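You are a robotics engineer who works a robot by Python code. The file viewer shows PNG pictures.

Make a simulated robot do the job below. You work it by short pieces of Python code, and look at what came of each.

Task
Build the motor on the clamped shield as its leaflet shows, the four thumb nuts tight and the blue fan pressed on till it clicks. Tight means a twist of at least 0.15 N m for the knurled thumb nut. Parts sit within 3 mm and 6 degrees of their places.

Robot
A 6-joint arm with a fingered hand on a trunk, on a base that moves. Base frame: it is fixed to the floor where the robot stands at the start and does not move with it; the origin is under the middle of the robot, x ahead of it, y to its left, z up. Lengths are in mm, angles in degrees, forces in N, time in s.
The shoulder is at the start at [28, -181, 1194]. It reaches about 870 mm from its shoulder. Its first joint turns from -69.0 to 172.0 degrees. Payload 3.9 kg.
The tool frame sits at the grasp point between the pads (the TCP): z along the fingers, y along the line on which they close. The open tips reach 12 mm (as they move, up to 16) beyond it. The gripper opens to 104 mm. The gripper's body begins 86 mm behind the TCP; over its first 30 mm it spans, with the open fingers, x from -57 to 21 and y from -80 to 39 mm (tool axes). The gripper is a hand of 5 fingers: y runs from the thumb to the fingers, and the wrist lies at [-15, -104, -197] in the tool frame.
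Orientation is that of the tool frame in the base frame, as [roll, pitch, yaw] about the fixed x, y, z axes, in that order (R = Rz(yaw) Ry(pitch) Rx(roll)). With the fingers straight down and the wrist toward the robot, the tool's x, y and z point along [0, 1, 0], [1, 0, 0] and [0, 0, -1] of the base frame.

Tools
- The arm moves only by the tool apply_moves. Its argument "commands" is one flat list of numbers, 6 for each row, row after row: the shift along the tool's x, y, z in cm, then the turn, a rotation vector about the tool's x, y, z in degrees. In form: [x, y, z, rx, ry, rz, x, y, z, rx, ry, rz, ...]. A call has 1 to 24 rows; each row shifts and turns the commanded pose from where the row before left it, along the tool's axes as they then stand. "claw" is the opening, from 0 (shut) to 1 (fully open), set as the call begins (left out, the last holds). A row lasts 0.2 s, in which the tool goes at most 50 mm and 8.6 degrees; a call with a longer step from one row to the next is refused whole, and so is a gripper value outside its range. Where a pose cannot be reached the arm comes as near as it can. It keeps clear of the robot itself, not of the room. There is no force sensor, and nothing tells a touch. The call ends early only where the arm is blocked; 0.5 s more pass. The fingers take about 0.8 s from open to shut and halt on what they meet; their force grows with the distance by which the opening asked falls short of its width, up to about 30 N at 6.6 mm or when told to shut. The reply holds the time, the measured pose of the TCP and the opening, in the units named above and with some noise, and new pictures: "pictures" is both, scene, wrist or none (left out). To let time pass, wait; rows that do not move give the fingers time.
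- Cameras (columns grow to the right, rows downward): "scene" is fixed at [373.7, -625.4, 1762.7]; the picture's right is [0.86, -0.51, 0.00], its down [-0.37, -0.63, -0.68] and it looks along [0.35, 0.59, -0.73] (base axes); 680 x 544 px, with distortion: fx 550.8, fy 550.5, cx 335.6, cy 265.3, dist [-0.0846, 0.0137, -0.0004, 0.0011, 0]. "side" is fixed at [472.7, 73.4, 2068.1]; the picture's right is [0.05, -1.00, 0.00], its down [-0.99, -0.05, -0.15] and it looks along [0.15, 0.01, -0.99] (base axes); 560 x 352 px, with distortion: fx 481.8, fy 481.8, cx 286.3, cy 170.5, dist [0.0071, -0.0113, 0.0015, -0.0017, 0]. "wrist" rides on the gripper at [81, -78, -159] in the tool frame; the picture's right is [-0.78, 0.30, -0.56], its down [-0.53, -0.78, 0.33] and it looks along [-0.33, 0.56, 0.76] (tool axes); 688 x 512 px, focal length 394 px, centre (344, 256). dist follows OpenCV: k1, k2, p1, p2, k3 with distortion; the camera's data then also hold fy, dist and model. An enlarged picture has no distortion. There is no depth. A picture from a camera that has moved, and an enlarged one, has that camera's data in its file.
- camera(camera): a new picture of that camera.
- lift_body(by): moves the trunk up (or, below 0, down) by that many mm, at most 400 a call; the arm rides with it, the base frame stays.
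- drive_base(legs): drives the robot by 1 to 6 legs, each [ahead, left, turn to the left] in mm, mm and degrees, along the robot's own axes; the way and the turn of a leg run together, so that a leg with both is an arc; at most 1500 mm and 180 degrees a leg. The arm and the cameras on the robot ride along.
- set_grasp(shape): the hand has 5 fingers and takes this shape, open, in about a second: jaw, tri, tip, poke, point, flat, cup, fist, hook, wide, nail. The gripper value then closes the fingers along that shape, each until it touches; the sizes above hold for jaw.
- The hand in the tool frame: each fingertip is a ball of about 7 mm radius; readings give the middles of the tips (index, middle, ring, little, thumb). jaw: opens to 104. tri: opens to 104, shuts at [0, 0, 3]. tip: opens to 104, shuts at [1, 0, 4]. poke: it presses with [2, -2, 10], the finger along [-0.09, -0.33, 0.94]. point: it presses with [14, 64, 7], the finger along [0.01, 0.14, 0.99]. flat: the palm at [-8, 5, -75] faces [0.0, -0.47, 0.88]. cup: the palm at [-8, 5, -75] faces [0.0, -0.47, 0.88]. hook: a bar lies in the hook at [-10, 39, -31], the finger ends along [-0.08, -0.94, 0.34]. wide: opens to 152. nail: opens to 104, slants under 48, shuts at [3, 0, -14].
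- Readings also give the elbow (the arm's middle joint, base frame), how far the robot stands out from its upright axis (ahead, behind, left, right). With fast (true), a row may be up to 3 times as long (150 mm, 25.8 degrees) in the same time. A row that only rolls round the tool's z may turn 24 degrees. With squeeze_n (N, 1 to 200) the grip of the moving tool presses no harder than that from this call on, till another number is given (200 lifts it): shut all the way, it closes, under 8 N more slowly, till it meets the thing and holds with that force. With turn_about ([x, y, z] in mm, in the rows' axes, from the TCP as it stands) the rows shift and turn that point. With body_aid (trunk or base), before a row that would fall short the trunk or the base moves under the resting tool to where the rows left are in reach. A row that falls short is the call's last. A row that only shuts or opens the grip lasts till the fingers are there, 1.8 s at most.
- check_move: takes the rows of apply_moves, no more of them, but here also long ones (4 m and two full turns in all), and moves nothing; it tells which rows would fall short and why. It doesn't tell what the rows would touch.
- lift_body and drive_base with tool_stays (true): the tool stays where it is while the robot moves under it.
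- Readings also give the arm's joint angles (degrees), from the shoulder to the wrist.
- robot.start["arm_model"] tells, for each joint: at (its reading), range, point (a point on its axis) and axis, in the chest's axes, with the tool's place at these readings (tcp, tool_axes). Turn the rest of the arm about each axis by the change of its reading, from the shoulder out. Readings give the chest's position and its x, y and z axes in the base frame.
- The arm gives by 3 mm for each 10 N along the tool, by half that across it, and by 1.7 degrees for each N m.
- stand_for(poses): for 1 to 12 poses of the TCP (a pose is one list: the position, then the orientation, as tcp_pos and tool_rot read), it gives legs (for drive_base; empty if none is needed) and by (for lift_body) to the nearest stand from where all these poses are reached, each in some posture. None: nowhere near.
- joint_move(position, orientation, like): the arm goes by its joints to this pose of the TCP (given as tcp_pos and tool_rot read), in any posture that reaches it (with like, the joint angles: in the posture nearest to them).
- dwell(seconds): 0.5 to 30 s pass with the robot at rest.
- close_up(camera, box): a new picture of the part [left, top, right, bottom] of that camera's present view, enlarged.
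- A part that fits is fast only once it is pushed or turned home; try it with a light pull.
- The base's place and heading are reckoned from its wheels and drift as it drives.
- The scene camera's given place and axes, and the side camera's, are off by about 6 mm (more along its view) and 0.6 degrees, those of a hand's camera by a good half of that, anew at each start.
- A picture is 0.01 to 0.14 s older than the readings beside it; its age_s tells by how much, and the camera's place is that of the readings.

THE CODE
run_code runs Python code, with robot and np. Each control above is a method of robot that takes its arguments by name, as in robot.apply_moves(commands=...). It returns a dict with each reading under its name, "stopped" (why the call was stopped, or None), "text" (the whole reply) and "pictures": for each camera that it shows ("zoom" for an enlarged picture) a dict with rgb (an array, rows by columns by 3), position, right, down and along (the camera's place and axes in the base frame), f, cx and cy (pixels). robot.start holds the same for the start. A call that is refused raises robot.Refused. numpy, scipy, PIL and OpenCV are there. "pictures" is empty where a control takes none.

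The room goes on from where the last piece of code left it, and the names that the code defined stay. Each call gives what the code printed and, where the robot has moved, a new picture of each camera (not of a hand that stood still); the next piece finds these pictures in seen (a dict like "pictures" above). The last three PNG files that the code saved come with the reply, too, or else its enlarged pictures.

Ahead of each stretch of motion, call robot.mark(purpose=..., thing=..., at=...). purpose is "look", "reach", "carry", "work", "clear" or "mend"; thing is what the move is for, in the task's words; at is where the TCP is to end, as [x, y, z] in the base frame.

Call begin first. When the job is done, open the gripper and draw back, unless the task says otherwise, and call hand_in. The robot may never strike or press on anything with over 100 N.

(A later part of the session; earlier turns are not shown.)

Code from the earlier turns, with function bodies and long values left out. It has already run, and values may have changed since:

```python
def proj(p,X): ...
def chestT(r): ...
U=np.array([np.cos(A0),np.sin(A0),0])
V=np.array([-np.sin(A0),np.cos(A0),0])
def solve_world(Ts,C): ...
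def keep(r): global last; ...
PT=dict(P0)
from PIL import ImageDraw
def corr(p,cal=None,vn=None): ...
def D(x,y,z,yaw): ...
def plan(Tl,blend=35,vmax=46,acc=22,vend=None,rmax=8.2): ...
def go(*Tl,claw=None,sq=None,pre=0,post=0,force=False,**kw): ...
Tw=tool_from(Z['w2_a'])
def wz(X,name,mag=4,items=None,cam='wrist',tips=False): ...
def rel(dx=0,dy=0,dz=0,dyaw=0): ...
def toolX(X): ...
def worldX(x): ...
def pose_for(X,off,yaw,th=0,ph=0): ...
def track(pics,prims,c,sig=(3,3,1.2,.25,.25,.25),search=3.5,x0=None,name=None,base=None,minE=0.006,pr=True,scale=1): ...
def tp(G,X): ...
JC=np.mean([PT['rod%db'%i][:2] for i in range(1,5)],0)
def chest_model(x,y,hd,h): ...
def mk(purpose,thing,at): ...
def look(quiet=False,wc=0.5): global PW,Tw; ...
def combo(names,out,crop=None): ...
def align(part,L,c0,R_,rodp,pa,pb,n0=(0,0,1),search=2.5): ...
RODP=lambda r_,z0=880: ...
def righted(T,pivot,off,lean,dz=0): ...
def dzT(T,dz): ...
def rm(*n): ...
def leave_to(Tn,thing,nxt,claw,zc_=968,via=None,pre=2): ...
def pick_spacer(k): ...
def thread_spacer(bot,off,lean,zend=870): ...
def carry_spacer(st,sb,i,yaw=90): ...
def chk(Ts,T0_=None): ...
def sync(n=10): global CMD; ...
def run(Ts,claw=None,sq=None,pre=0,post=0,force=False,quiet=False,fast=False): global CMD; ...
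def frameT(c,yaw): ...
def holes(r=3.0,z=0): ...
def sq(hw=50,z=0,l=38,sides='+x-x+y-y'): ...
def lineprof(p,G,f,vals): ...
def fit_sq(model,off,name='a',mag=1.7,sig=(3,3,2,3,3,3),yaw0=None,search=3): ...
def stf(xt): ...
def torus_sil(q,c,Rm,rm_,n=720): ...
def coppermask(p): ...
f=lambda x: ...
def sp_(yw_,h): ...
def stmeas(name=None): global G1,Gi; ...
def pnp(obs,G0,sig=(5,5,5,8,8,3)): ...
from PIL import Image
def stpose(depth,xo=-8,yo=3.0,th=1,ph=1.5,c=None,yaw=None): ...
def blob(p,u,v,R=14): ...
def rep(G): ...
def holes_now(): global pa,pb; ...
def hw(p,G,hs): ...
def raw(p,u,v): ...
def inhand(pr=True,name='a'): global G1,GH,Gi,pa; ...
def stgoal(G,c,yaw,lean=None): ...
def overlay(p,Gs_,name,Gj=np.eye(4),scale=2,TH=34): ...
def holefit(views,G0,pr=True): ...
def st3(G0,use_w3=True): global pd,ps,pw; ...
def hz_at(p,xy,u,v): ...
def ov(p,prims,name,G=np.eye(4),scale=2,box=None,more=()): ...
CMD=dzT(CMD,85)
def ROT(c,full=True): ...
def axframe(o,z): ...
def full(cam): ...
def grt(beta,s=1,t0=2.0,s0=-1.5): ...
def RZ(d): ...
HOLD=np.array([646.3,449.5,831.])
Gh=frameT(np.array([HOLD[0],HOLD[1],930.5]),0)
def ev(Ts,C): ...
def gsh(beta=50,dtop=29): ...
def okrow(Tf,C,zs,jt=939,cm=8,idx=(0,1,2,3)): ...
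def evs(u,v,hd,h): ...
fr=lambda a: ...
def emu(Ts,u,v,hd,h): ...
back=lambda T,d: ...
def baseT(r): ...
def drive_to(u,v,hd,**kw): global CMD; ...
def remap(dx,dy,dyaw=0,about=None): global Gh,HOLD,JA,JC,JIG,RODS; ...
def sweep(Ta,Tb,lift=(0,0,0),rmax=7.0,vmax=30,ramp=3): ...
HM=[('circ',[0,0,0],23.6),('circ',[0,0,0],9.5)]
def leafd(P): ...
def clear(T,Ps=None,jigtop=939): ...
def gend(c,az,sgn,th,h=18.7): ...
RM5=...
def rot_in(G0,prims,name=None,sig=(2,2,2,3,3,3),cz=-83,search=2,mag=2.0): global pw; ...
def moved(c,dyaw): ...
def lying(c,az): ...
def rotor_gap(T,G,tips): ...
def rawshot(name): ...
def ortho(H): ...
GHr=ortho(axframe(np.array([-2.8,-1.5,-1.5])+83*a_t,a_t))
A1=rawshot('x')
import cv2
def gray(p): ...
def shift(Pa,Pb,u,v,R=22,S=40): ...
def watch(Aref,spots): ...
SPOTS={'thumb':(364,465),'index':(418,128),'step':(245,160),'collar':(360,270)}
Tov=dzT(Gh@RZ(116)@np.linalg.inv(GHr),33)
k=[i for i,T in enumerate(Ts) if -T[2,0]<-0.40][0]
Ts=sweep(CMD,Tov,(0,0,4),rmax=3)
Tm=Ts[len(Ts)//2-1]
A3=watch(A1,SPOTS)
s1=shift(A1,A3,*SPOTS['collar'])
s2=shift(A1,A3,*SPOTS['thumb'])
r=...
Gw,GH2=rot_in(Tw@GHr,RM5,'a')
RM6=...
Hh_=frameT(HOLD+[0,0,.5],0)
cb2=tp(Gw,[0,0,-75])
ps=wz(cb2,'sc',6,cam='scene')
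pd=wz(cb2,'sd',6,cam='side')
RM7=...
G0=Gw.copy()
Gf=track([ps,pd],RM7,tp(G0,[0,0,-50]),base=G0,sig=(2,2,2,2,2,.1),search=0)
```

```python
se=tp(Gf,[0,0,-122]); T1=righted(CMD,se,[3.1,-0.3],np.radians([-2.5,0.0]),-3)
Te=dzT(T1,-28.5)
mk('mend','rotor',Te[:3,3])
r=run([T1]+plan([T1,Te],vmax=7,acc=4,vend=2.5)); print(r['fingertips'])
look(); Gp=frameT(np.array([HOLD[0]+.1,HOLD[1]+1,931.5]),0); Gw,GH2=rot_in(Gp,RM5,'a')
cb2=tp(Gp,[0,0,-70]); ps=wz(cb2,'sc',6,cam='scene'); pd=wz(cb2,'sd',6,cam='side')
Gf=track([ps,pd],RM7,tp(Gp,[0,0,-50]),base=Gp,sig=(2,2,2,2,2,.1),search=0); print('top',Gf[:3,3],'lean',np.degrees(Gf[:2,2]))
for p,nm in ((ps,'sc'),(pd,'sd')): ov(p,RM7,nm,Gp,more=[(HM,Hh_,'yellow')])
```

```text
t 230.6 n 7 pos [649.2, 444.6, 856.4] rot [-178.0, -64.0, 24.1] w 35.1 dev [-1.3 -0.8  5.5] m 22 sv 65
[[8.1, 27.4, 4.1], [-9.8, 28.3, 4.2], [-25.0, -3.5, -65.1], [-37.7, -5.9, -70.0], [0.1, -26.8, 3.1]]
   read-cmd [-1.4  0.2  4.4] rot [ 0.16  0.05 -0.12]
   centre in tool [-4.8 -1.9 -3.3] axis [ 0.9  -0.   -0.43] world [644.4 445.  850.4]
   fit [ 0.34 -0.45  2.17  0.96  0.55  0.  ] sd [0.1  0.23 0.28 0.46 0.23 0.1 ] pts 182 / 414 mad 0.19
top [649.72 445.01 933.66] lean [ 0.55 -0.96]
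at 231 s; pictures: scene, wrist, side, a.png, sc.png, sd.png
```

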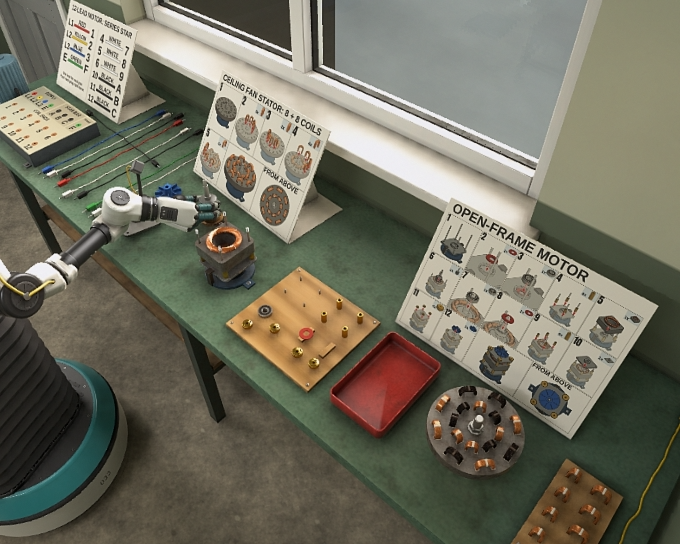

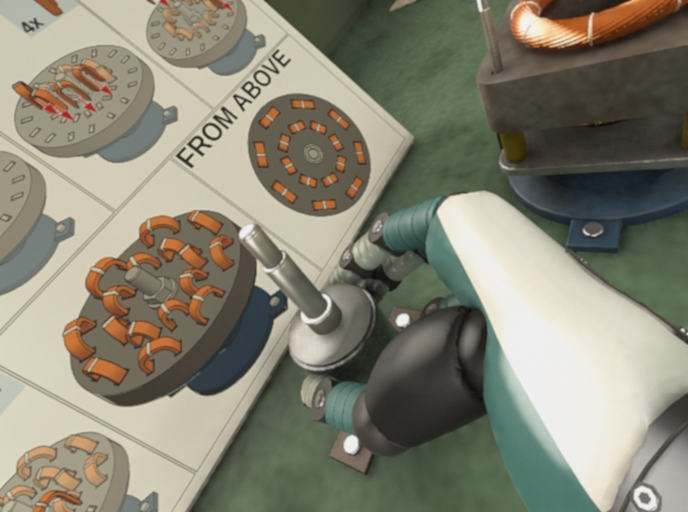

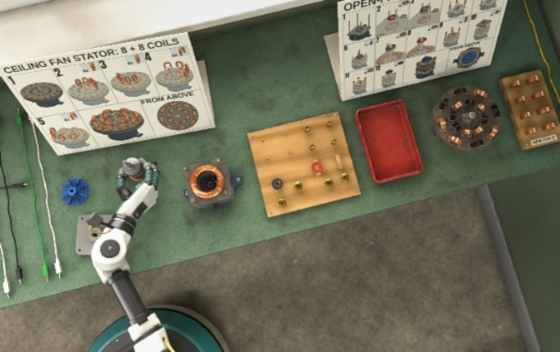

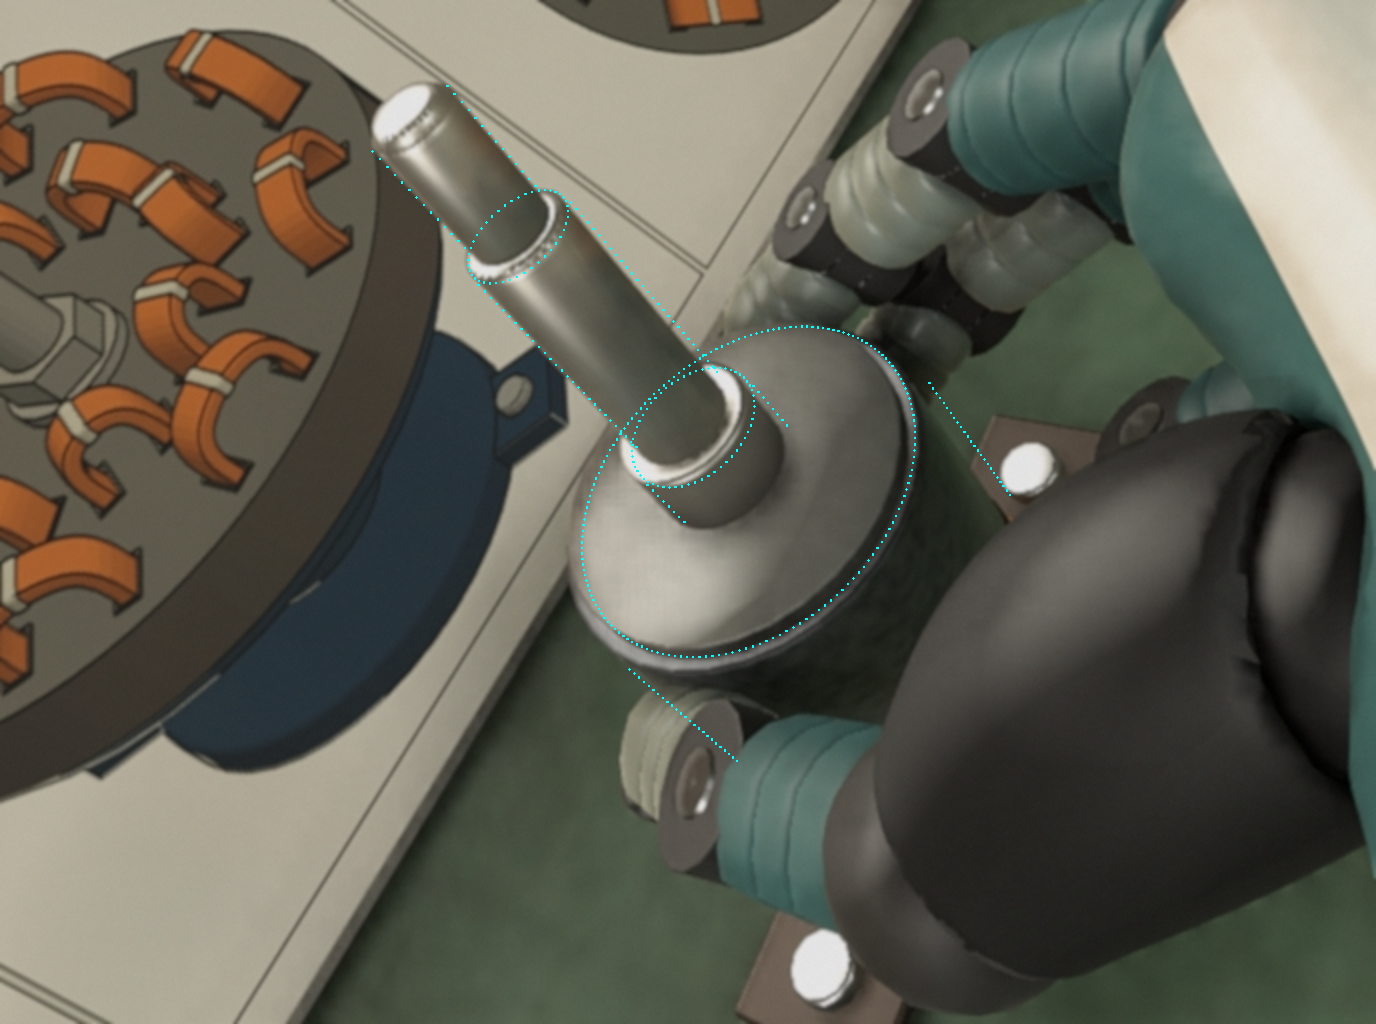

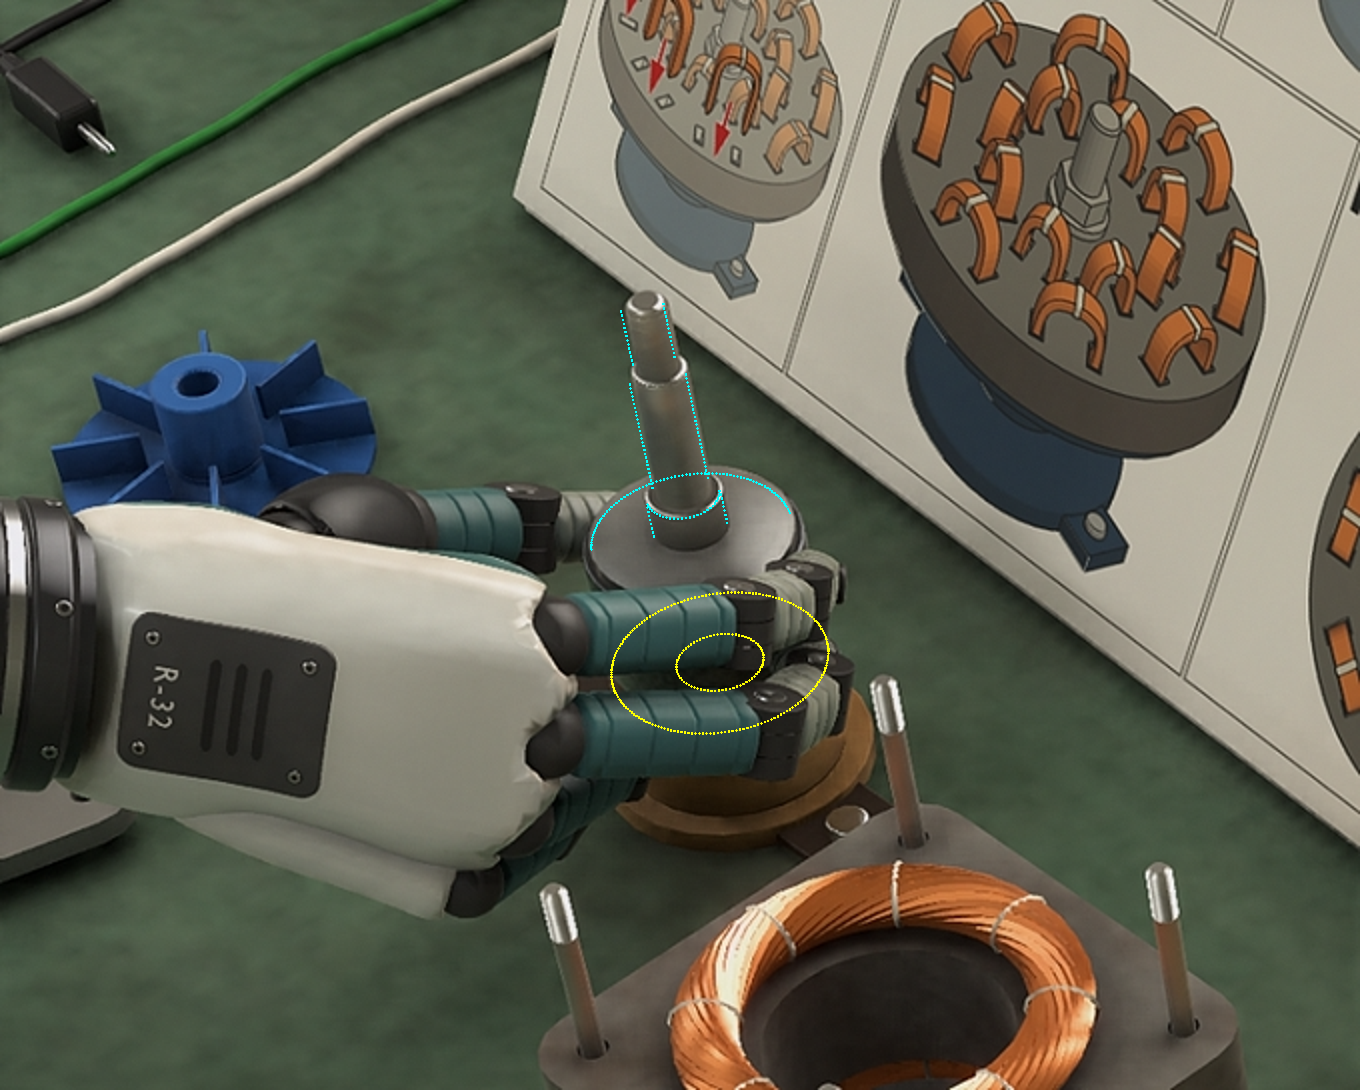

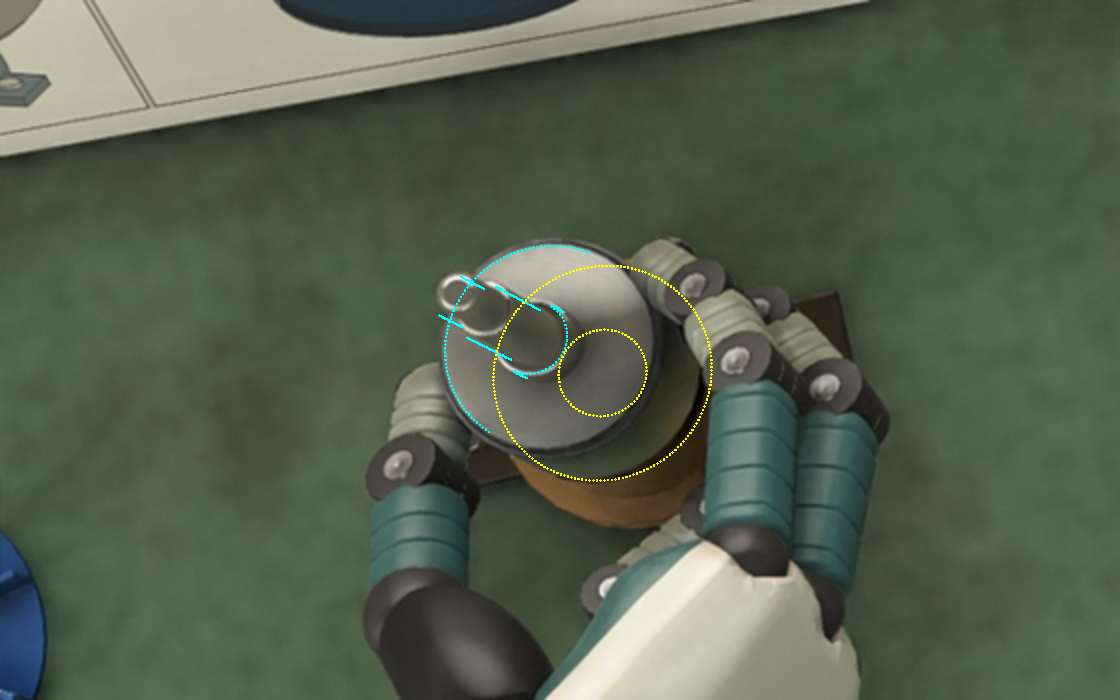

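```python
mk('mend','rotor',CMD[:3,3]+[0,0,120])
r=run([rel(0,0,4.5)]); r=run([],claw=0.60,pre=2); print(r['fingertips'])
r=keep(robot.lift_body(by=115)); print(r['stopped'],r['tcp_pos'],r['tool_rot'],r['trunk travel left (down, up)'])
CMD=dzT(CMD,115); sync()
r=keep(robot.set_grasp(shape='tip')); print(r['fingertips'],r['gripper_width'])
look(); cb2=tp(Gp,[0,0,-50]); ps=wz(cb2,'sc',6,cam='scene'); pd=wz(cb2,'sd',6,cam='side')
RM8=[('cyl',[0,0],4.35,-16,-3,1.0),('cyl',[0,0],5.9,-49,-21,1.0),('arc',[0,0,-63.5],21.6,'f'),('cyl',[0,0],7.9,-62,-54,1.0),('cyl',[0,0],23.75,-93,-69,1.0)]
Gp=frameT(np.array([HOLD[0]+.1,HOLD[1]+1,930.5]),0)
Gf=track([ps,pd],RM8,tp(Gp,[0,0,-50]),base=Gp,sig=(2,2,2,1,1,.1),search=0,name='sc',scale=2); print('top',Gf[:3,3],'lean',np.degrees(Gf[:2,2])); rm('sd','sc1')
def gtip(top,yaw,th=-12,d=31,off=(0.6,0,3.5)): return pose_for([top[0],top[1],top[2]-d],off,yaw,th,0)
for th in (-12,):
  for y in (80,95,110,125,140):
    Ts=[gtip([*HOLD[:2],975],y,th),gtip([*HOLD[:2],930.5],y,th),gtip([*HOLD[:2],1040],y,th),gtip([*JC,1040],y,th),gtip([*JC,963],y,th)]
    Q,m,sv,c=ev(Ts,chestT(last)); print(th,y,m.round(),sv.round(),Q[:,1].round(),chk(Ts)['text'].split('\n')[0][:50])
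```

```text
t 231.1 n 1 pos [649.0, 444.5, 854.6] rot [-177.6, -63.7, 23.5] w 35.1 dev [-1.5 -0.9 -0.8] m 23 sv 66
t 233.2 n 2 pos [649.1, 444.8, 855.6] rot [-177.3, -63.8, 23.3] w 64.2 dev [-1.4 -0.6  0.2] m 23 sv 65
[[9.2, 38.7, 4.1], [-8.6, 37.9, 3.9], [-25.1, -7.0, -55.2], [-35.9, -7.4, -61.5], [0.2, -40.5, 2.1]]
None [649.2, 446.4, 968.8] [-177.3, -63.8, 23.3] [-445.0, 12.0]
   sync [-0.87 -0.13 -0.  ]
[[-0.1, 59.0, 1.6], [-9.2, -4.8, -43.6], [-25.1, -7.0, -55.2], [-35.9, -7.4, -61.5], [0.0, -59.9, 0.5]] 98.3
   read-cmd [ 1.4 -0.  -0.3] rot [ 0.31  0.29 -0.25]
   fit [-0.31  0.13  1.26 -0.58 -0.06 -0.  ] sd [0.12 0.34 0.42 0.75 0.29 0.1 ] pts 151 / 452 mad 0.214
top [648.53 446.93 931.76] lean [-0.06  0.58]
-12 80 [ 48.  50.  38. -99.  46.] [100.  95.  88.  32.  38.] [30. 27. 33. 83. 68.] would fall short: row 4, 5 (row 4: the arm can't t
-12 95 [ 52.  54.  43. -99.  47.] [90. 84. 83. 17. 34.] [34. 31. 38. 81. 71.] would fall short: row 4, 5 (row 4: the arm can't t
-12 110 [ 52.  57.  45. -99.  56.] [78. 73. 77.  1. 40.] [ 37.  34.  42. 102.  69.] would fall short: row 4 (row 4: the arm can't take
-12 125 [ 49.  54.  42. -99.  60.] [66. 59. 68. 23. 39.] [39. 36. 43. 80. 64.] every row is in reach
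-12 140 [42. 43. 35. 42. 42.] [49. 36. 57. 32. 27.] [38. 36. 42. 68. 58.] every row is in reach
at 236 s; pictures: scene, wrist, side, sc.png
```

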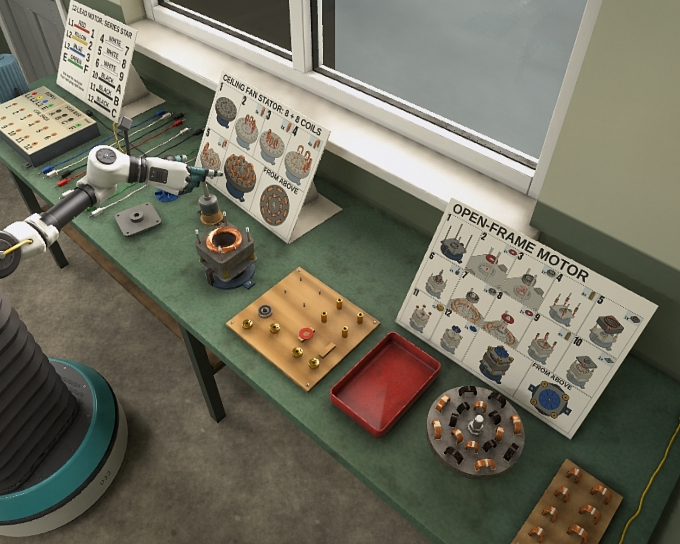

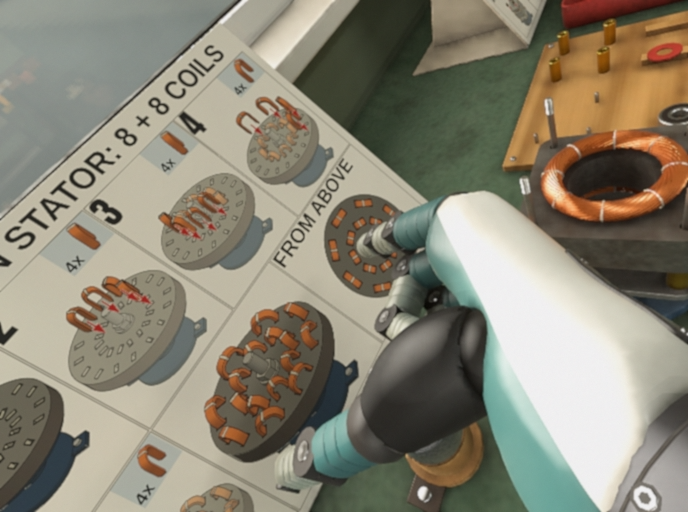

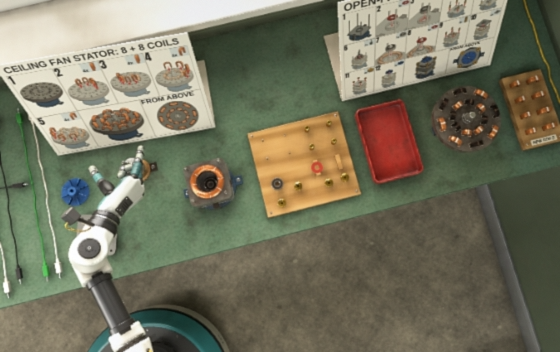

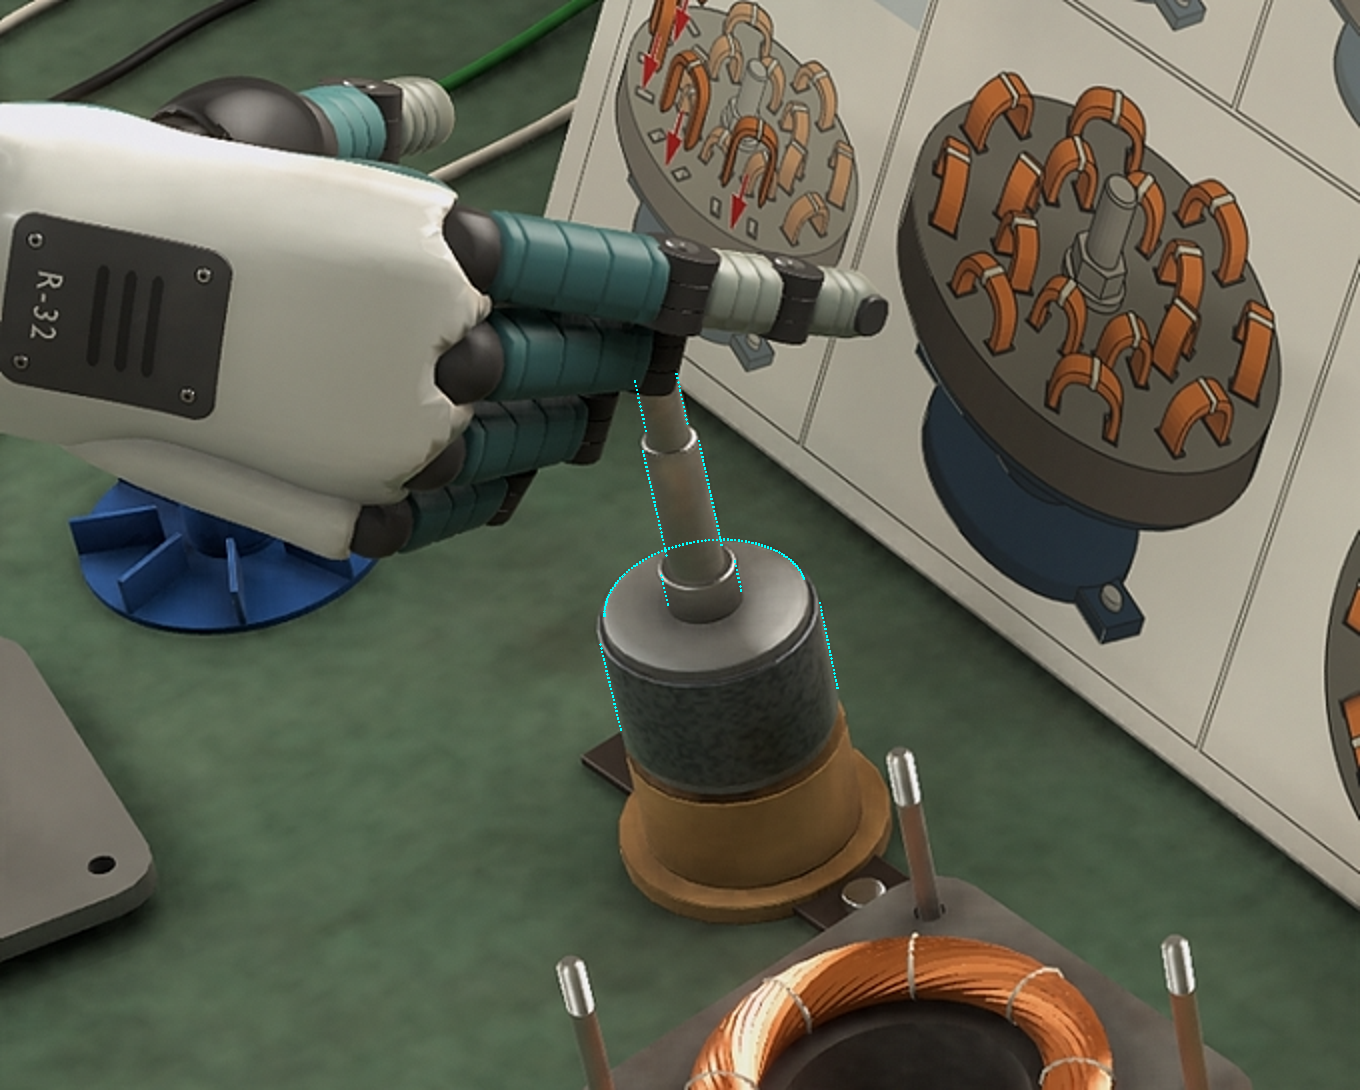

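```python
YY=np.arange(20,200,10)
S2={'rotor':[gtip([*HOLD[:2],z],y) for z in (930.5,1040) for y in YY],'jigr':[gtip([*JC,z],y) for z in (963,1040) for y in YY]}
for k in ('brA','wA','sp3','sp4','sp7','sp8'): S2[k]=[D(*PT[k][:2],z,y) for z in (PT[k][2]-(8 if k=='wA' else 3),880) for y in YY]
for i in range(4): S2['rod%d'%i]=[D(*RODS[i],z,y) for z in (920,975) for y in YY]
AL2=np.concatenate([np.array(v) for v in S2.values()])
def evr(u,v,hd,h):
    B=u*U[:2]+v*V[:2]; C=chest_model(B[0],B[1],hd,h); Q,m,sv,Ps=solve_world(AL2,C); ok=((m>5)&(sv>32)&(Q[:,1]>1)).reshape(len(S2),2,-1).all(1)
    return {k:YY[o] for k,o in zip(S2,ok)}
for st in ((151,252,28.4),(151,252,33),(151,290,28),(170,300,28),(130,270,33),(180,270,33),(150,320,24),(190,320,26)):
    for h in (145,100):
        a=evr(*st,h); print(st,h,*[k+':'+fr(v) for k,v in a.items()])
```

```text
(151, 252, 28.4) 145 rotor:160-180 jigr:70-180 brA:20-190 wA:20-150 sp3:30-120 sp4:50-90 sp7:20-140 sp8:20-110 rod0:110-190 rod1:50-190 rod2:70-190 rod3:120-190
(151, 252, 28.4) 100 rotor:160-190 jigr:70-180 brA:20-190 wA:20-170 sp3:20-130 sp4:30-110 sp7:20-150 sp8:20-130 rod0:110-190 rod1:50-190 rod2:70-190 rod3:120-190
(151, 252, 33) 145 rotor:140-180 jigr:50-190 brA:20-190 wA:20-160 sp3:20-120 sp4:40-90 sp7:20-140 sp8:20-120 rod0:90-190 rod1:30-190 rod2:40-190 rod3:100-190
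(151, 252, 33) 100 rotor:140-180 jigr:50-190 brA:30-190 wA:20-170 sp3:20-130 sp4:20-110 sp7:20-150 sp8:20-130 rod0:90-190 rod1:50-190 rod2:60-190 rod3:100-190
(151, 290, 28) 145 rotor:140-180 jigr:50-180 brA:20-190 wA:20-140 sp3:40-100 sp4:- sp7:20-120 sp8:30-100 rod0:90-190 rod1:20-190 rod2:30-190 rod3:100-190
(151, 290, 28) 100 rotor:140-180 jigr:50-180 brA:20-190 wA:20-150 sp3:20-120 sp4:40-90 sp7:20-140 sp8:20-110 rod0:90-190 rod1:40-190 rod2:50-190 rod3:100-190
(170, 300, 28) 145 rotor:130-190 jigr:50-190 brA:20-190 wA:20-140 sp3:30-100 sp4:- sp7:20-130 sp8:20-100 rod0:90-190 rod1:20-190 rod2:40-190 rod3:90-190
(170, 300, 28) 100 rotor:130-170 jigr:40-180 brA:20-190 wA:20-150 sp3:20-120 sp4:30-90 sp7:20-140 sp8:20-110 rod0:80-190 rod1:40-190 rod2:60-190 rod3:90-190
(130, 270, 33) 145 rotor:120-170 jigr:30-190 brA:20-190 wA:20-140 sp3:40-100 sp4:- sp7:20-130 sp8:30-100 rod0:70-190 rod1:30-190 rod2:40-190 rod3:90-190
(130, 270, 33) 100 rotor:120-190 jigr:50-190 brA:20-190 wA:20-150 sp3:20-120 sp4:40-90 sp7:20-140 sp8:20-120 rod0:70-190 rod1:40-190 rod2:60-190 rod3:90-190
(180, 270, 33) 145 rotor:130-190 jigr:50-190 brA:20-190 wA:20-160 sp3:20-130 sp4:30-100 sp7:20-140 sp8:20-120 rod0:80-190 rod1:40-190 rod2:50-190 rod3:100-190
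(180, 270, 33) 100 rotor:130-180 jigr:60-190 brA:30-190 wA:20-30 sp3:20-140 sp4:20-120 sp7:20-160 sp8:20-60 rod0:80-190 rod1:50-190 rod2:70-80 rod3:100-190
(150, 320, 24) 145 rotor:140-170 jigr:50-180 brA:20-170 wA:20-120 sp3:- sp4:- sp7:30-110 sp8:- rod0:90-190 rod1:20-190 rod2:30-190 rod3:100-190
(150, 320, 24) 100 rotor:140-180 jigr:50-170 brA:20-190 wA:20-140 sp3:40-100 sp4:- sp7:20-120 sp8:30-90 rod0:90-190 rod1:30-190 rod2:40-190 rod3:90-190
(190, 320, 26) 145 rotor:130-180 jigr:40-190 brA:20-190 wA:20-140 sp3:30-100 sp4:- sp7:20-120 sp8:20-100 rod0:80-190 rod1:20-190 rod2:40-190 rod3:90-190
(190, 320, 26) 100 rotor:130-170 jigr:40-180 brA:20-190 wA:20-150 sp3:20-120 sp4:30-90 sp7:20-140 sp8:20-110 rod0:80-190 rod1:40-190 rod2:60-190 rod3:90-190
at 236 s; pictures: none, as the robot has not moved
```

```python
RT=np.array([648.7,446.6,930.5]); Tg=gtip(RT,140); Th=dzT(Tg,62)
mk('reach','rotor',Tg[:3,3])
Ts=sweep(CMD,Th,(-10,0,14),rmax=8.2); Q,m,sv,c=ev(Ts,chestT(last)); print(len(Ts),c.min(0).round(),m.min(),sv.min())
Gr_=frameT(RT,0); print([round(rotor_gap(T,Gr_,[[0,20,3],[0,-20,3],[-9,10,-29],[-9,30,-35],[-27,10,-40],[-42,20,-42],[-50,10,-75]])) for T in Ts])
for t in (0.33,0.66,1):
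    u_,v_,hd_=85+90*t,520-252*t,35.7-1.7*t; B=u_*U[:2]+v_*V[:2]; Q,m,sv,c=ev([Th],chest_model(B[0],B[1],hd_,145)); print(Q[0].round(),m.round(),sv.round(),c.round())
print(emu([Th,Tg,gtip([*RT[:2],1040],140),gtip([*JC,1040],110),gtip([*JC,963],110)],175,268,34,145))
```

```text
18 [131.  65. 104. 172. 104.] 24.270751426048662 51.50321794826622
[34, 35, 37, 39, 40, 41, 42, 42, 42, 41, 40, 39, 37, 35, 32, 29, 28, 27]
[ 27.  33.   0.  79.  53. -76. -16.] [39.] [80.] [[173.  97. 104. 200. 144.]]
[ 24.  22.   0.  90.  41. -80.  -9.] [35.] [100.] [[173.  97. 104. 200. 144.]]
[ 23.   7.   0.  95.  26. -84.  -7.] [30.] [100.] [[173.  97. 104. 200. 144.]]
every row is in reach
at 236 s; pictures: scene, wrist, side
```

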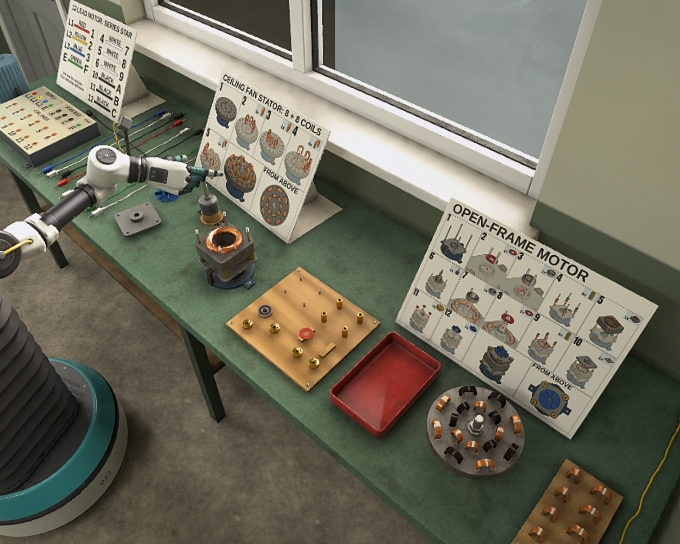

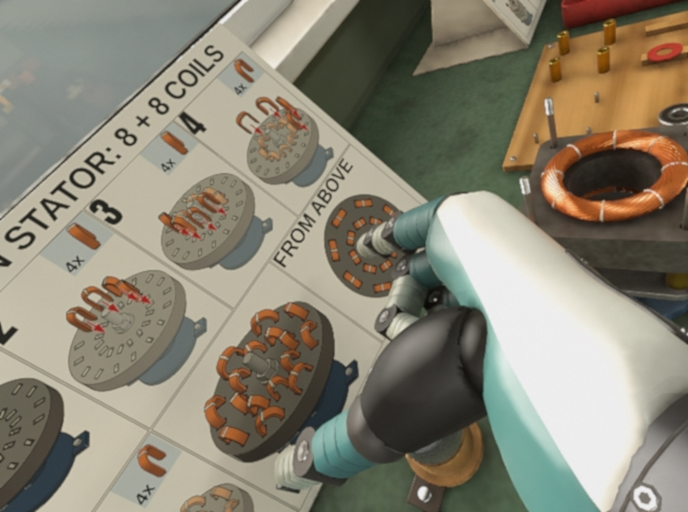

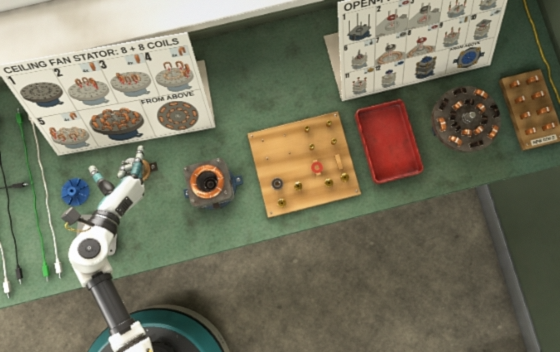

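```python
r=run(Ts,claw=0.26); print(r['fingertips'])
look(); pw=wz(RT-[0,0,40],'a',2.4); Ga=track([pw],RM8,RT-[0,0,40],base=frameT(RT,0),sig=(3,3,.5,.3,.3,.01),search=3); print('before the drive',Ga[:3,3]-RT)
r=drive_to(175,268,34,tool_stays=True); print(r['joint angles']); sync()
look(); pw=wz(RT-[0,0,40],'a',2.4); Gb=track([pw],RM8,RT-[0,0,40],base=frameT(RT,0),sig=(6,6,.5,.3,.3,.01),search=9,name='a',scale=2); print('after',Gb[:3,3]-RT)
ps=wz(RT+[0,0,0],'sc',6,cam='scene',tips=True)
```

```text
t 240.2 n 18 pos [650.2, 446.2, 965.9] rot [-179.8, -12.2, 139.9] w 23.9 dev [0.5 0.4 1.1] m 24 sv 52
[[-0.3, 20.6, 4.3], [-8.8, -4.6, -46.3], [-25.1, -7.0, -55.2], [-35.9, -7.4, -61.5], [-0.5, -22.4, 2.8]]
   read-cmd [0.5 0.9 0.3] rot [-0.01  0.35 -0.05]
   fit [ 2.33 -2.14 -0.24 -0.03 -0.06  0.  ] sd [0.27 0.1  0.44 0.16 0.28 0.01] pts 91 / 226 mad 0.165
before the drive [ 2.29 -2.12 -0.24]
[11.243457520528771, -263.8735276700046, -1.7000000000000028]
None 246.0 [91.4, 315.5, 34.3] [646.4, 453.4, 964.8] [-179.7, -12.2, 139.7]
[22.6, 6.5, 0.0, 97.0, 25.2, -85.3, -6.4]
   sync [-4.57  7.44  0.05]
   read-cmd [-0.   0.8  0.2] rot [-0.1   0.34 -0.21]
   fit [-1.62  3.31 -0.21 -0.06 -0.05 -0.  ] sd [0.27 0.1  0.45 0.15 0.28 0.01] pts 96 / 226 mad 0.161
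after [-1.65  3.35 -0.21]
at 246 s; pictures: scene, wrist, side, a.png, sc.png
```

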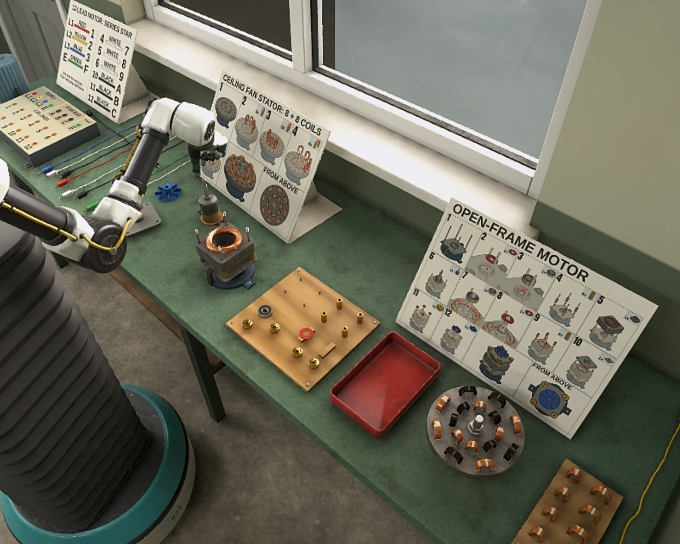

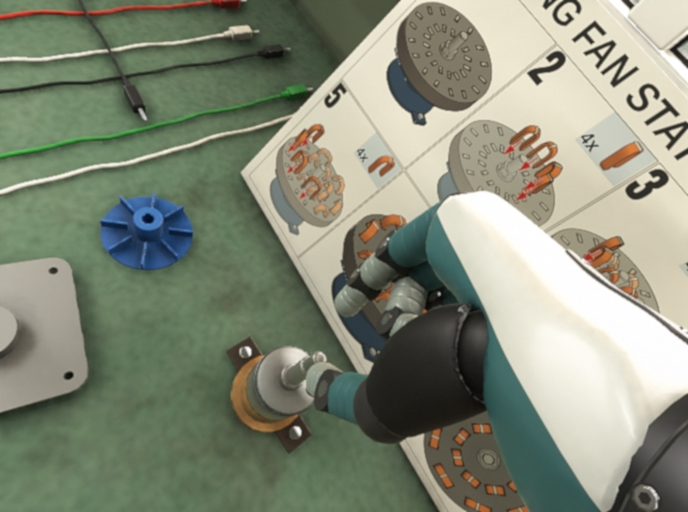

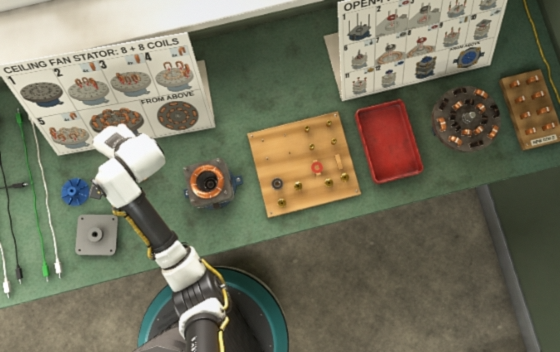

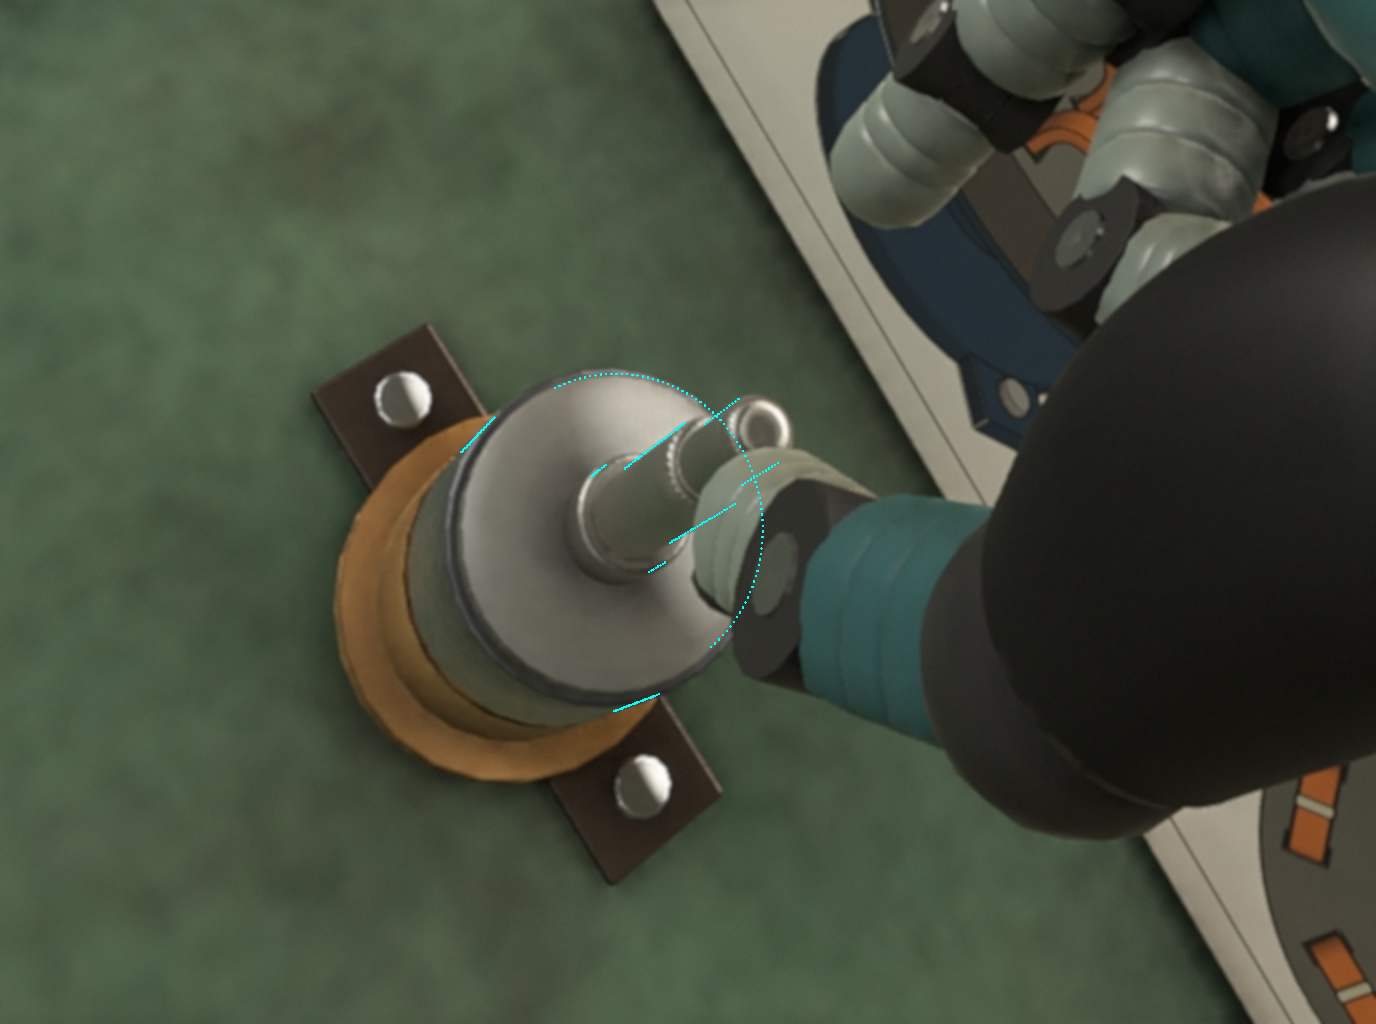

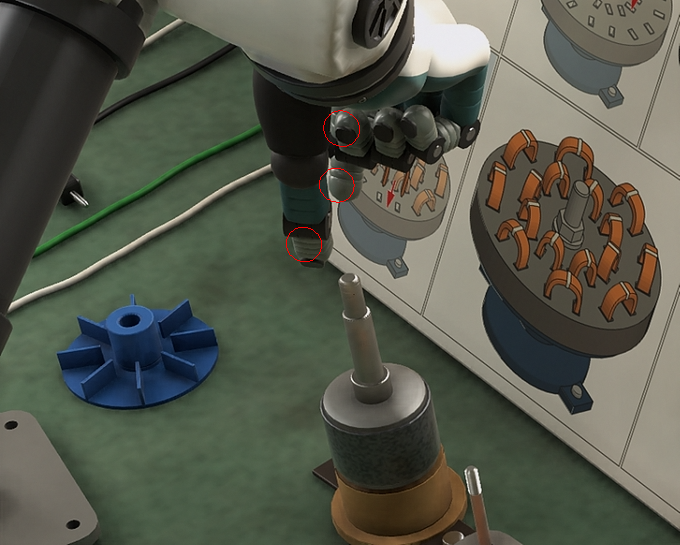

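```python
M_=remap(-3.9,5.5); RT=tp(M_,RT); Rw=Gb[:3,3].copy(); Rw[2]=930.5
Tg=gtip(Rw,140,off=(0.2,-0.3,3.5)); Tg[:3,3]+=(CMD[:3,3]-Tw[:3,3])*[1,1,0]
mk('reach','rotor',Tg[:3,3])
r=go(dzT(Tg,42),Tg,blend=10,vmax=16,acc=10,vend=5,claw=0.21); print(r['fingertips'])
look(); pw=wz(Rw-[0,0,35],'a',3.2); Gb=track([pw],RM8,Rw-[0,0,40],base=frameT(Rw,0),sig=(2,2,.7,.3,.3,.01),search=2)
print('shaft at pad height in tool',toolX(tp(Gb,[0,0,-31])),'top',toolX(Gb[:3,3]))
def balls(p,name,r=6.5,scale=2,prims=None,G=None):
    ov(p,prims or [],name,G if G is not None else np.eye(4),scale=scale); im=Image.open(name+'.png'); d=ImageDraw.Draw(im); q=corr(p,None,{})
    for t in (last['fingertips'][0],last['fingertips'][4]):
        X=worldX(t); uv=proj(q,X)*scale; rr=r*q['f']/((X-q['position'])@q['along'])*scale; d.ellipse([uv[0]-rr,uv[1]-rr,uv[0]+rr,uv[1]+rr],outline='red')
    im.save(name+'.png')
balls(pw,'a',prims=RM8,G=Gb)
ps=wz(RT-[0,0,25],'sc',6,cam='scene'); ov(ps,RM8,'sc',frameT(RT,0),scale=4,box=(240,160,440,380))
pd=wz(RT-[0,0,25],'sd',6,cam='side')
```

```text
t 247.6 n 6 pos [648.2, 449.6, 903.2] rot [-179.7, -12.2, 139.7] w 21.6 dev [0.2 0.4 0.3] m 30 sv 99
[[-0.2, 17.8, 3.7], [-8.8, -4.6, -46.3], [-25.1, -7.0, -55.2], [-36.8, -8.4, -62.2], [-0.4, -18.4, 3.4]]
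   read-cmd [-0.4  0.7 -0.7] rot [-0.06  0.39 -0.22]
   fit [-0.44  0.06  0.15  0.06  0.02 -0.  ] sd [0.27 0.1  0.42 0.11 0.26 0.01] pts 119 / 226 mad 0.074
shaft at pad height in tool [ 0.51 -0.36  3.07] top [  7.07  -0.54 -27.23]
at 248 s; pictures: scene, wrist, side, a.png, sc.png, sd.png
```

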